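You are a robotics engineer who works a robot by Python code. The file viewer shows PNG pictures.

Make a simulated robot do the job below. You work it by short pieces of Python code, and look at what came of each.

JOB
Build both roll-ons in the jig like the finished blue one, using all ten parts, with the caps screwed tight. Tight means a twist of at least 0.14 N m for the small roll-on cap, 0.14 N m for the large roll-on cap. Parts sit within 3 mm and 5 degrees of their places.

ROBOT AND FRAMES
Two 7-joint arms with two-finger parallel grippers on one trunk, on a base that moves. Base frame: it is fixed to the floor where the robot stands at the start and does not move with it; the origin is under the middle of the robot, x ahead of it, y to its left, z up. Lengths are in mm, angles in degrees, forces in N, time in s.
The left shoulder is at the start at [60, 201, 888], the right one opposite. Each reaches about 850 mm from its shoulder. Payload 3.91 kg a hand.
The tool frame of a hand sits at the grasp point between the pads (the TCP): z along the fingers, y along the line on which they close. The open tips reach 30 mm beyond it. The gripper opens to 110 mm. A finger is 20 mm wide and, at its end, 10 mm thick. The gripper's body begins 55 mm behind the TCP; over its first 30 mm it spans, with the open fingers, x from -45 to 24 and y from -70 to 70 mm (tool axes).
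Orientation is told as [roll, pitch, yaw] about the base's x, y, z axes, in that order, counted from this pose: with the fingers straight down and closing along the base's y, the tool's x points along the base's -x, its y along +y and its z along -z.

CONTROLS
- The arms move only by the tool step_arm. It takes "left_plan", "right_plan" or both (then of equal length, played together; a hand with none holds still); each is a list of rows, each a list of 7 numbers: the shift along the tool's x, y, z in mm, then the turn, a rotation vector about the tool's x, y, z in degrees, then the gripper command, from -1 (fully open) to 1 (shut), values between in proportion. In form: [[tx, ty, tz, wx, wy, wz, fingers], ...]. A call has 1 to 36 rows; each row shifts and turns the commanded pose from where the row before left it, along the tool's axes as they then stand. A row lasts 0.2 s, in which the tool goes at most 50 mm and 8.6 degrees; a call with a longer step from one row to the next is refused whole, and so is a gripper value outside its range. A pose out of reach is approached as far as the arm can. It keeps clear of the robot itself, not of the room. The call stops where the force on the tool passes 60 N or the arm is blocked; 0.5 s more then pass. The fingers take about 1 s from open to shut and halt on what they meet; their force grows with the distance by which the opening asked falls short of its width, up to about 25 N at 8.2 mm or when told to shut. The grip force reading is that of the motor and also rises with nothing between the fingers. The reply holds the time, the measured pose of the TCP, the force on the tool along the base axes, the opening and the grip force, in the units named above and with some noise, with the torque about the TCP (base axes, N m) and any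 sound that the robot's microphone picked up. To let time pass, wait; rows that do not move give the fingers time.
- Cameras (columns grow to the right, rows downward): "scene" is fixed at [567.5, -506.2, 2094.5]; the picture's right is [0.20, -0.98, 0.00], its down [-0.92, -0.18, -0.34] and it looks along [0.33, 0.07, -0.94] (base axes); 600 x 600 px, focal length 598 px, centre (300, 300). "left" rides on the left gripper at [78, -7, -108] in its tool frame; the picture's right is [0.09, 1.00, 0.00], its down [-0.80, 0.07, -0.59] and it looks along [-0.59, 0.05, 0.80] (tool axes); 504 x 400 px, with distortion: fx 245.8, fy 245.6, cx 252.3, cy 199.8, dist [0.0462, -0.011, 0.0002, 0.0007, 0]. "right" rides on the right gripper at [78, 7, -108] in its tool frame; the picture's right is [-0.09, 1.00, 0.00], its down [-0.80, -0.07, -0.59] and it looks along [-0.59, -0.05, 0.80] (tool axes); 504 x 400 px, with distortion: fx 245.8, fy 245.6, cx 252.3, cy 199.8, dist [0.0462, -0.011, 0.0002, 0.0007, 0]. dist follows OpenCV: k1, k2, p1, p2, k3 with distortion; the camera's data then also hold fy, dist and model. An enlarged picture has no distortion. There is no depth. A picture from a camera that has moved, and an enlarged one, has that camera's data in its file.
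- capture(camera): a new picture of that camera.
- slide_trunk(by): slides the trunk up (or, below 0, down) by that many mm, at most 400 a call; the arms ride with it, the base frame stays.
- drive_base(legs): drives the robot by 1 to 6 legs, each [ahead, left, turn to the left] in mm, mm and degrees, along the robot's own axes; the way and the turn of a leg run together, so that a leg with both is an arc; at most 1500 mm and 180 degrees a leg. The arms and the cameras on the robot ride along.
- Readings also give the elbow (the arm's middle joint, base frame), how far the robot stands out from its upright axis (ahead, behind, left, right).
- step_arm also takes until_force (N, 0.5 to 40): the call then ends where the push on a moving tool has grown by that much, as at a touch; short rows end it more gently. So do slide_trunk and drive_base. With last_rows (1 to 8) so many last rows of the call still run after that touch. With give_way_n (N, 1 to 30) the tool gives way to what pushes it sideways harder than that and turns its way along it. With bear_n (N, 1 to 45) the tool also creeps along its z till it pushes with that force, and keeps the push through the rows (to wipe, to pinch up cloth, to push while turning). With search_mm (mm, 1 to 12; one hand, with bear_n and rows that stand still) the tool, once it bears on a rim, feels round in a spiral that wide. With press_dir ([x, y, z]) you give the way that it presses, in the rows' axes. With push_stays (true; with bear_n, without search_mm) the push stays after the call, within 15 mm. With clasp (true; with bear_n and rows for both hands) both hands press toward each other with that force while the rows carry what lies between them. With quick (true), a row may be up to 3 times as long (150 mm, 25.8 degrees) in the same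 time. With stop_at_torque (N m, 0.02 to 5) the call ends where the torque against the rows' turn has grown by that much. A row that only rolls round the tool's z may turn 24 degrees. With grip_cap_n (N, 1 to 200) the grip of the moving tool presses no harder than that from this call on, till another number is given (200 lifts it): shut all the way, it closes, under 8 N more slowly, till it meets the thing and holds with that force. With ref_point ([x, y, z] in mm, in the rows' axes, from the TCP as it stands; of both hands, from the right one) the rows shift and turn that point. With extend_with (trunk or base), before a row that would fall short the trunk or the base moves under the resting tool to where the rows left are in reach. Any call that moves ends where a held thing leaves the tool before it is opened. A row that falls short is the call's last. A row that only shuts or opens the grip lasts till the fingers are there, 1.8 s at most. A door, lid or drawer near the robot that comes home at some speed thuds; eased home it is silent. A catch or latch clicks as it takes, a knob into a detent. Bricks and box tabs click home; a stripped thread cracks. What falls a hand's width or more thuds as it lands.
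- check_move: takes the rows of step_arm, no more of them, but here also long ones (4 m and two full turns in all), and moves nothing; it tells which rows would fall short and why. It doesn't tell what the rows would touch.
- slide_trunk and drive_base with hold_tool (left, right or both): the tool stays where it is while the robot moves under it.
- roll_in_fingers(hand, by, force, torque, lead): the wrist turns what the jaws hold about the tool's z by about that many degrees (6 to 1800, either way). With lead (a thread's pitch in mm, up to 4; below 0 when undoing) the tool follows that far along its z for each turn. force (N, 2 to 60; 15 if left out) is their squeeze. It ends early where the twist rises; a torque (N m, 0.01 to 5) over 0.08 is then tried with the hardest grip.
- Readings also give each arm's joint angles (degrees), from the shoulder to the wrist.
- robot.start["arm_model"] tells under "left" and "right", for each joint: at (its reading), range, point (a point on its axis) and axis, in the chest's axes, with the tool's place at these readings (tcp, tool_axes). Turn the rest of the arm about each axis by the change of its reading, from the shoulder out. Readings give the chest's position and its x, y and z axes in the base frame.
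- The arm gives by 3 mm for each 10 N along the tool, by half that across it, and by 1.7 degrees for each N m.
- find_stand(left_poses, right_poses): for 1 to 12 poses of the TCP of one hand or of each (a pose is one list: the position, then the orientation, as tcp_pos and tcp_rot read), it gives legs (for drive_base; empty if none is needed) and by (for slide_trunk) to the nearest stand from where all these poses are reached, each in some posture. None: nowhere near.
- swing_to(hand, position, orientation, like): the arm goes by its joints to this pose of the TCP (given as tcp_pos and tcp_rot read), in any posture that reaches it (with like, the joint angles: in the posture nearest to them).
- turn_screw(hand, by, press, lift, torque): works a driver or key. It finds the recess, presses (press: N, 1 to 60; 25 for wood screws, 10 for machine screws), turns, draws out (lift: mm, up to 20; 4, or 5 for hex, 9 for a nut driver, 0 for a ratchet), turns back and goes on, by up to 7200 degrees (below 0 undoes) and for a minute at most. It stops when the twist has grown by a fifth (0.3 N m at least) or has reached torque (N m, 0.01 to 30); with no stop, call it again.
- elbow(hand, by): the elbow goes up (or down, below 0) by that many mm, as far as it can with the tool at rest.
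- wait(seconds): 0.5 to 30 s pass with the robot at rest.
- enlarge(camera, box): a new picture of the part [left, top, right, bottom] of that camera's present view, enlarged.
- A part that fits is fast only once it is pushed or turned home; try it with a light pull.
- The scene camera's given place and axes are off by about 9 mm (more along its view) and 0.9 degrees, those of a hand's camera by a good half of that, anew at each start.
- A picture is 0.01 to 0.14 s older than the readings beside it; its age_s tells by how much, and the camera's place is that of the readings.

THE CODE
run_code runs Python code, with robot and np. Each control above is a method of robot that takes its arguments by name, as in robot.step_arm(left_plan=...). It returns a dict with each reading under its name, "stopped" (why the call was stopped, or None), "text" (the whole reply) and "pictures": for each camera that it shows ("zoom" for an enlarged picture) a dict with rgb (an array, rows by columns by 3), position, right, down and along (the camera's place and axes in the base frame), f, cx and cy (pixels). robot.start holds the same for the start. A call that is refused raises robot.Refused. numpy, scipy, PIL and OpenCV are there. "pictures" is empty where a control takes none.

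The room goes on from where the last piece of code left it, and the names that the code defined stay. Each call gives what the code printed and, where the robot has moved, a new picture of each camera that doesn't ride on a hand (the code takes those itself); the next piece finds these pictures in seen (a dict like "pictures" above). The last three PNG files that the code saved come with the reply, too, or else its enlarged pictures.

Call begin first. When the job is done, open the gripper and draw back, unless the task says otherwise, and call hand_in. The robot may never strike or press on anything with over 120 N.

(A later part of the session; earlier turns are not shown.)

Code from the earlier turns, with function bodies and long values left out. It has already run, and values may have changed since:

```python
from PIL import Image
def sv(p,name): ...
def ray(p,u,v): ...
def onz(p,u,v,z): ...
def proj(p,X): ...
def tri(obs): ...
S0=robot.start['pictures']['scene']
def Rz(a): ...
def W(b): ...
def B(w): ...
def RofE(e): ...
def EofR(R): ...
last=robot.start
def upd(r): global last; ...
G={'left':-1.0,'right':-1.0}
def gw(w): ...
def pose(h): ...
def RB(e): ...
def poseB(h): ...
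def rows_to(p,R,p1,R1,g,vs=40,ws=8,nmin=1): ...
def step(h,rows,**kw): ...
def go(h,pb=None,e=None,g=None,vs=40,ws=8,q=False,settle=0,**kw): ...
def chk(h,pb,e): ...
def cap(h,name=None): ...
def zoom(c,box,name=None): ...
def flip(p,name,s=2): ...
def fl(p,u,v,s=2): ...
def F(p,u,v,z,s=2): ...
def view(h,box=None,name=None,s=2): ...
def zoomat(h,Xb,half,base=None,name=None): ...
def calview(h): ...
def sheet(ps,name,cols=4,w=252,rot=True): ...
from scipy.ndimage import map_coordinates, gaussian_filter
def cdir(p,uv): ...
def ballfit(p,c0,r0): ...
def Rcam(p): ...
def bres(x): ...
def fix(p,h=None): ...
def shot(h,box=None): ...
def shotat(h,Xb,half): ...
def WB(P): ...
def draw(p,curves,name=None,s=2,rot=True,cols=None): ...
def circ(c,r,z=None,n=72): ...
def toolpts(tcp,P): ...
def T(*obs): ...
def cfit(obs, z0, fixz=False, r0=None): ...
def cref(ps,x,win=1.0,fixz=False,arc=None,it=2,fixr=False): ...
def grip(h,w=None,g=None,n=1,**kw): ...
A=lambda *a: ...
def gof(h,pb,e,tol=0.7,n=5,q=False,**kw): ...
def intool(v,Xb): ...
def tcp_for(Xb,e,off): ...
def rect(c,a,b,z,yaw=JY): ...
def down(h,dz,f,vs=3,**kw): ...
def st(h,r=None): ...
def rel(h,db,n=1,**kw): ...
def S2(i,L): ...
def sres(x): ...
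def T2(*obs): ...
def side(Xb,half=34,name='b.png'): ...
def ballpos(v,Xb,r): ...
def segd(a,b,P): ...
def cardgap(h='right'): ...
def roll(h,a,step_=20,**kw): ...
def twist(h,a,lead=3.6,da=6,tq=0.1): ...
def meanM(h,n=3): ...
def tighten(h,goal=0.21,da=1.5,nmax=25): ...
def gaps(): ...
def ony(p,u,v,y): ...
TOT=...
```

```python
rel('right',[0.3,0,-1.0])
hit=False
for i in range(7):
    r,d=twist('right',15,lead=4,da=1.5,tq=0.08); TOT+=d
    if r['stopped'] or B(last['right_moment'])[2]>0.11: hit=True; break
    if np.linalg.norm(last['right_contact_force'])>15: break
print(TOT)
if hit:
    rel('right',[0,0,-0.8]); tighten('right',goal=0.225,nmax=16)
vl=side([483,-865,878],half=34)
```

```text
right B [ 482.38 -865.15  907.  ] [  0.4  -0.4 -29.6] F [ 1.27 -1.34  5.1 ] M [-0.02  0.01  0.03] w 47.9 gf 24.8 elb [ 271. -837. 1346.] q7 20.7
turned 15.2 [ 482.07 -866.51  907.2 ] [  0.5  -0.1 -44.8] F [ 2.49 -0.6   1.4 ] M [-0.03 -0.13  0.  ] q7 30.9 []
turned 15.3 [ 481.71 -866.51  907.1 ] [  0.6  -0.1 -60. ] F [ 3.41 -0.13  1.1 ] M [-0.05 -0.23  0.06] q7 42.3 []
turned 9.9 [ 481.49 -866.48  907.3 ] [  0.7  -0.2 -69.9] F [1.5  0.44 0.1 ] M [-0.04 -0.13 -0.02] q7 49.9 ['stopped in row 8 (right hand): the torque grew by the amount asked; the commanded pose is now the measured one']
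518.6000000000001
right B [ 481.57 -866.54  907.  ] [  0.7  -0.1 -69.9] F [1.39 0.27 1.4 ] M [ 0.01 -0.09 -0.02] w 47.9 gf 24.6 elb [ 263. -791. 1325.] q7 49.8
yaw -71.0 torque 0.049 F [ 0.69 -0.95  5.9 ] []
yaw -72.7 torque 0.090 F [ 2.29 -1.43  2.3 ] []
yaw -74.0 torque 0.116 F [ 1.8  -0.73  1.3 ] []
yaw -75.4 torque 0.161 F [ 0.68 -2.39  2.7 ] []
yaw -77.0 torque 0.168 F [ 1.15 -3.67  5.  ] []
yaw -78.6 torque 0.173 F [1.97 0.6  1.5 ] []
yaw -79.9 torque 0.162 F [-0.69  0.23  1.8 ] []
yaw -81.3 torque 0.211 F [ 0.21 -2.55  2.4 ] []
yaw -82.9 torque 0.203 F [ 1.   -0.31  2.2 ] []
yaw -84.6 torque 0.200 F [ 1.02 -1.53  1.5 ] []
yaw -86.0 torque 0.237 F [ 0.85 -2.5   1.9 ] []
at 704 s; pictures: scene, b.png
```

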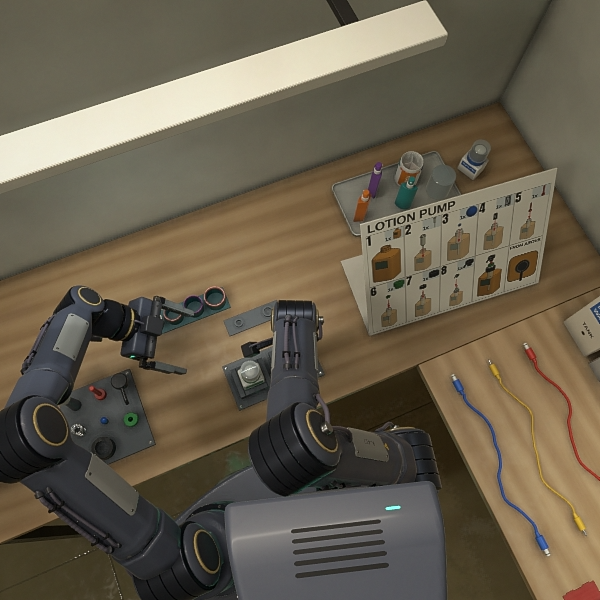

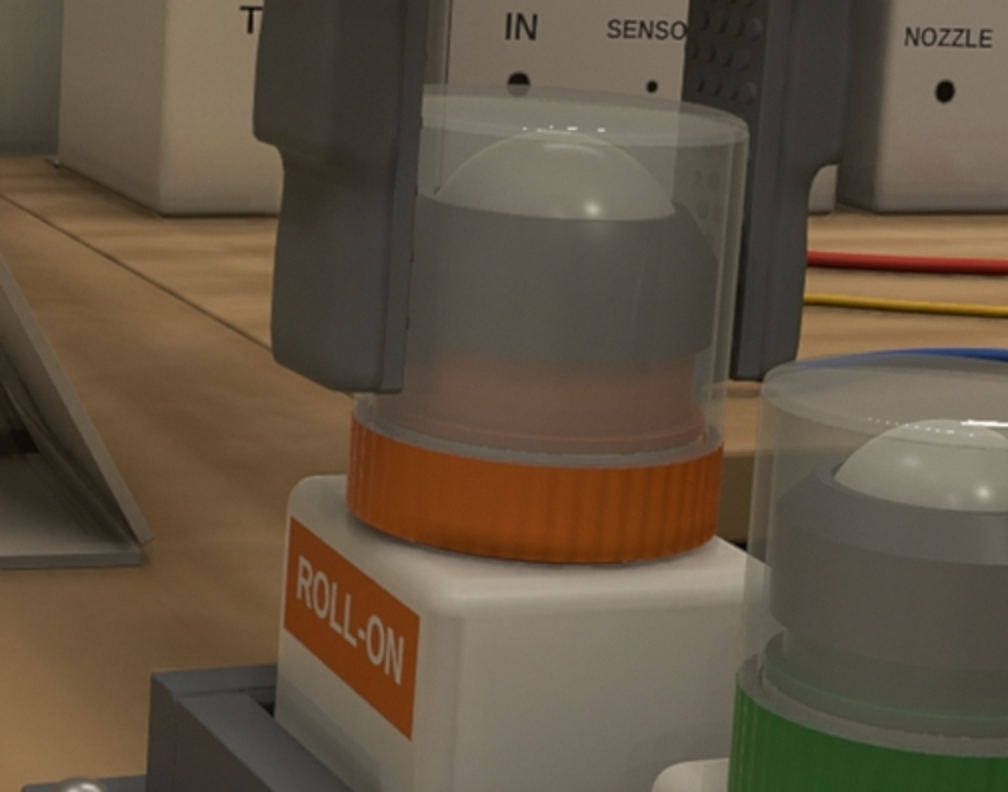

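```python
print('held torque',meanM('right',6))
r=step('right',[[0,0,0.4,0,0,-0.7,G['right']]]*2+[[0,0,0,0,0,0,G['right']]]); print(meanM('right'))
grip('right',68)
rel('right',[0,0,75],n=4)
roll('right',-85,step_=15)
grip('right',g=-1)
gof('right',A(470,-818,985),[0,0,0],n=1)
VE=shotat('right',[483,-818,850],75); flip(VE,'a.png')
vl=side([483,-835,860],half=55)
```

```text
held torque 0.2276487441621661
0.009551183119791782
right B [ 481.85 -866.12  906.1 ] [  0.5   0.1 -84.9] F [ 0.58  0.33 -0.3 ] M [-0.05 -0.    0.  ] w 67.9 gf 0.0 elb [ 259. -774. 1316.] q7 61.4
right B [ 481.57 -866.9   979.7 ] [  0.6   0.1 -84.9] F [-0.58 -0.33  0.2 ] M [ 0.01 -0.02 -0.02] w 67.9 gf 0.0 elb [ 214. -790. 1334.] q7 68.0
right B [ 481.66 -865.51  979.7 ] [-0.  -0.5  0.4] F [ 0.72 -0.   -0.3 ] M [ 0.01  0.02 -0.02] w 67.9 gf 0.0 elb [ 229. -897. 1366.] q7 6.5
right B [ 481.8  -865.48  980.2 ] [ 0.1 -0.3  0.3] F [-0.44  0.42 -0.2 ] M [0.02 0.01 0.  ] w 109.8 gf 0.2 elb [ 229. -897. 1366.] q7 6.5
right B [ 470.07 -817.77  985.9 ] [-0.  -0.3 -0.1] F [-0.81 -0.3   0.2 ] M [-0.01 -0.   -0.01] w 109.8 gf 0.1 elb [ 216. -881. 1365.] q7 13.5
at 717 s; pictures: scene, a.png, b.png
```

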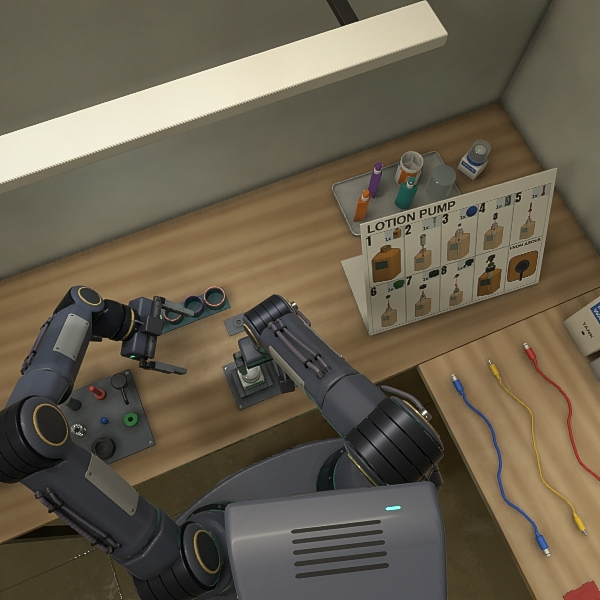

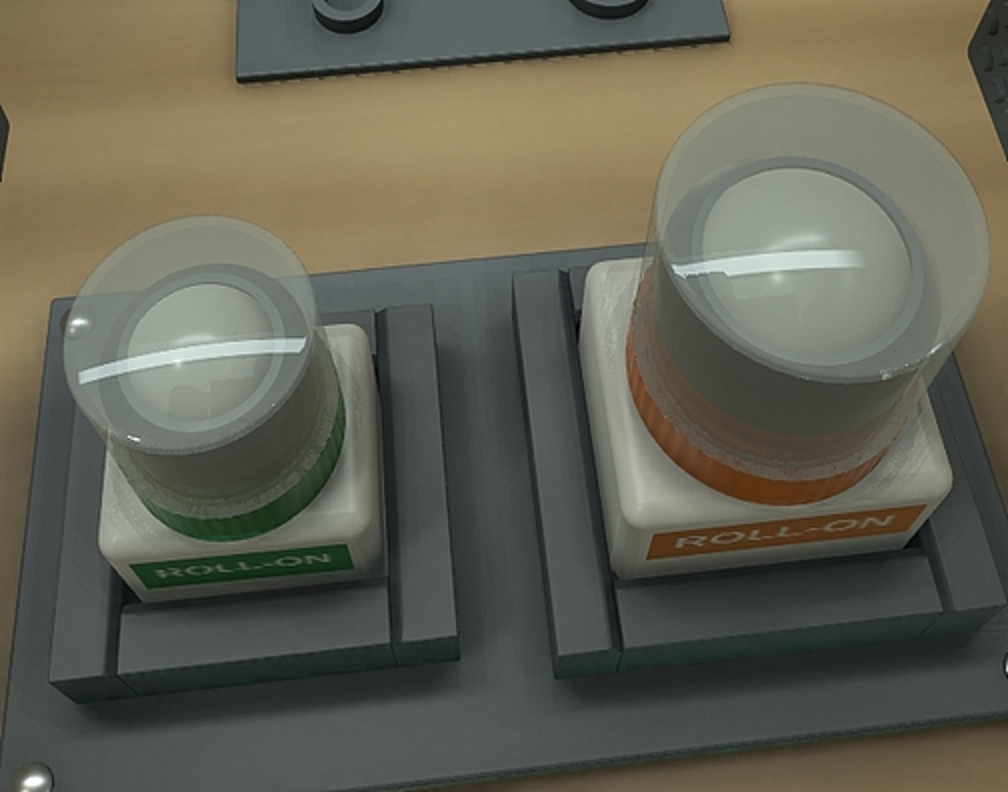

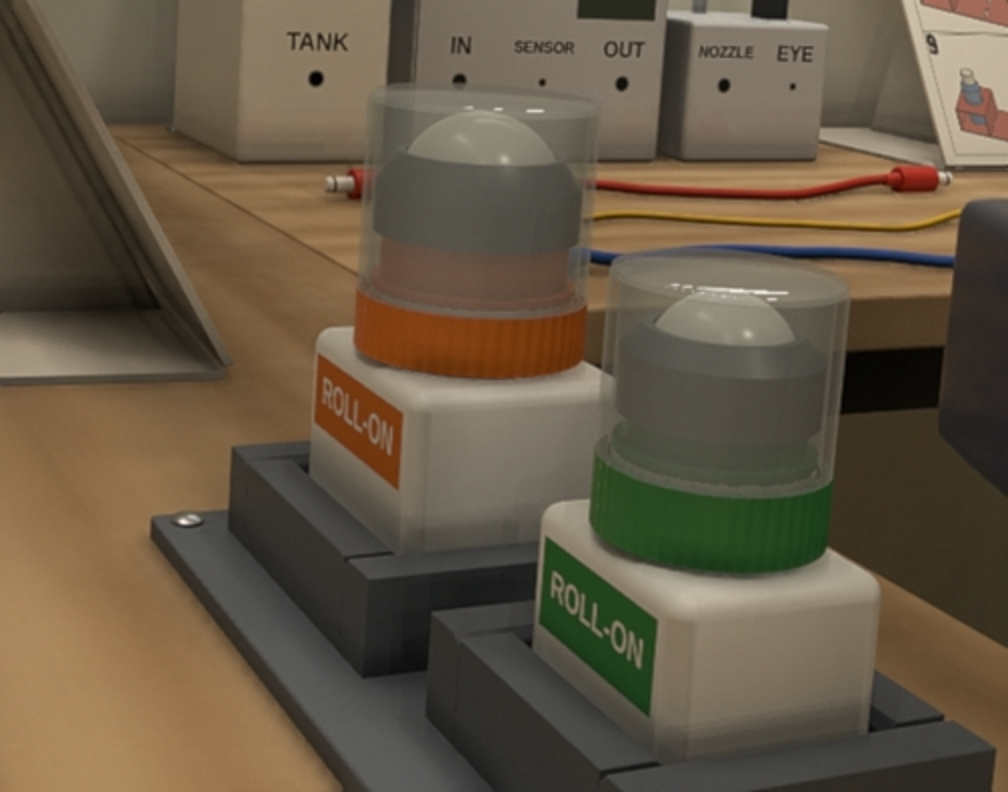

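```python
ang=lambda a,b: np.degrees(np.arctan2(b[0]-a[0],a[1]-b[1]))
a,b=F(VE,130,566,839.5),F(VE,348,544,839.5); c,d=F(VE,50,683,822),F(VE,456,637,822); print('small',ang(a,b),ang(c,d),(a+b)/2,(c+d)/2)
a,b=F(VE,652,535,849),F(VE,929,505,849); c,d=F(VE,556,656,822),F(VE,1003,603,822); print('large',ang(a,b),ang(c,d),(a+b)/2,(c+d)/2)
go('left',A(560,-620,1060),[0,-40,-105],vs=25,q=True)
go('left',A(420,-420,1160),[0,-10,-30],q=True)
go('right',A(450,-900,1130),[0,0,0],q=True)
go('right',A(380,-1120,1200),[0,0,-30],settle=1); st('left')
robot.wait(seconds=2)
Sn=robot.capture(camera='scene')['pictures']['scene']
df=np.abs(gaussian_filter(Sn['rgb'].astype(float),(1,1,0))-gaussian_filter(S0['rgb'].astype(float),(1,1,0))).max(2)
Image.fromarray(np.hstack([S0['rgb'].astype(np.uint8),np.repeat(np.clip(df*4,0,255).astype(np.uint8)[...,None],3,2)])).save('a.png')
zoom('scene',[210,310,330,420],'b.png');
```

```text
small 0.12757978910654466 0.5573332897273229 [ 464.23 -770.26  839.5 ] [ 451.28 -770.5   822.  ]
large 0.47816927585146535 0.7596259436872582 [ 458.34 -863.87  849.  ] [ 447.42 -864.17  822.  ]
right B [  383.79 -1119.51  1202.7 ] [ -0.1   0.  -29.6] F [-0.66  0.45  0.8 ] M [-0.03  0.03 -0.02] w 109.8 gf 0.0 elb [ 162. -904. 1370.] q7 -14.6
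left B [ 420.05 -421.44 1163.4 ] [  0.4  -9.8 -29.9] F [-0.36 -0.36 -1.3 ] M [-0.01 -0.02 -0.02] w 110.1 gf 0.0 elb [  82. -445. 1339.] q7 -37.1
at 728 s; pictures: scene, a.png, b.png
```

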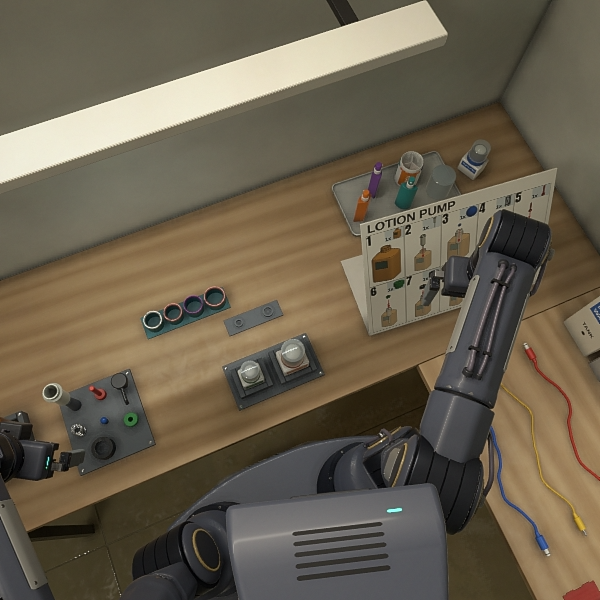

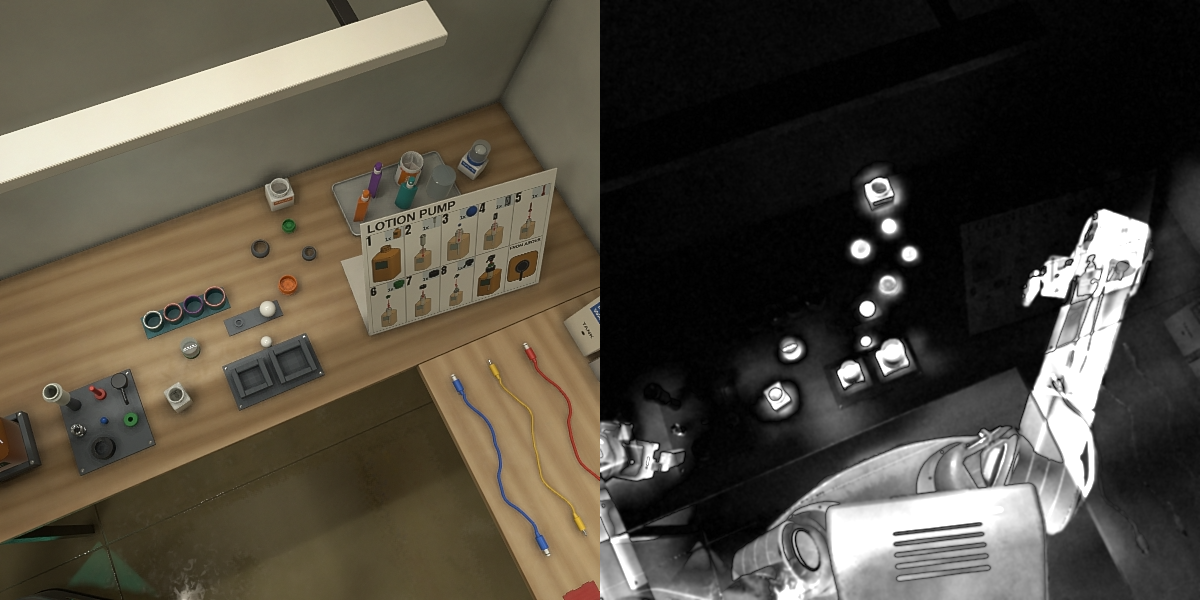

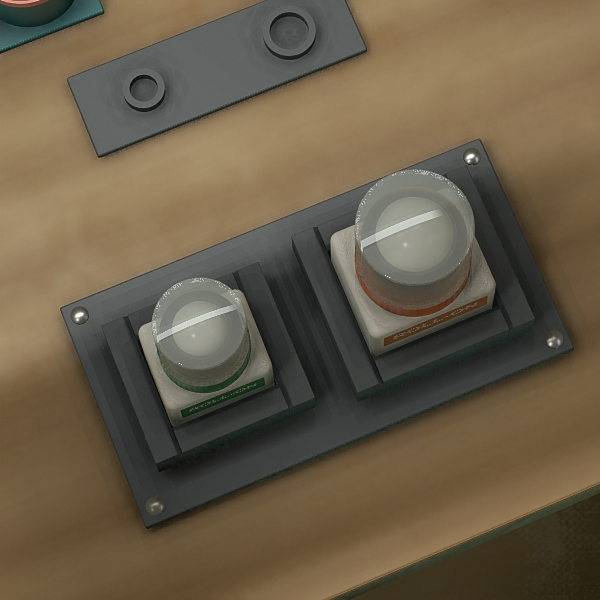

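Request:
hand_in()

```text
Handed in.
```

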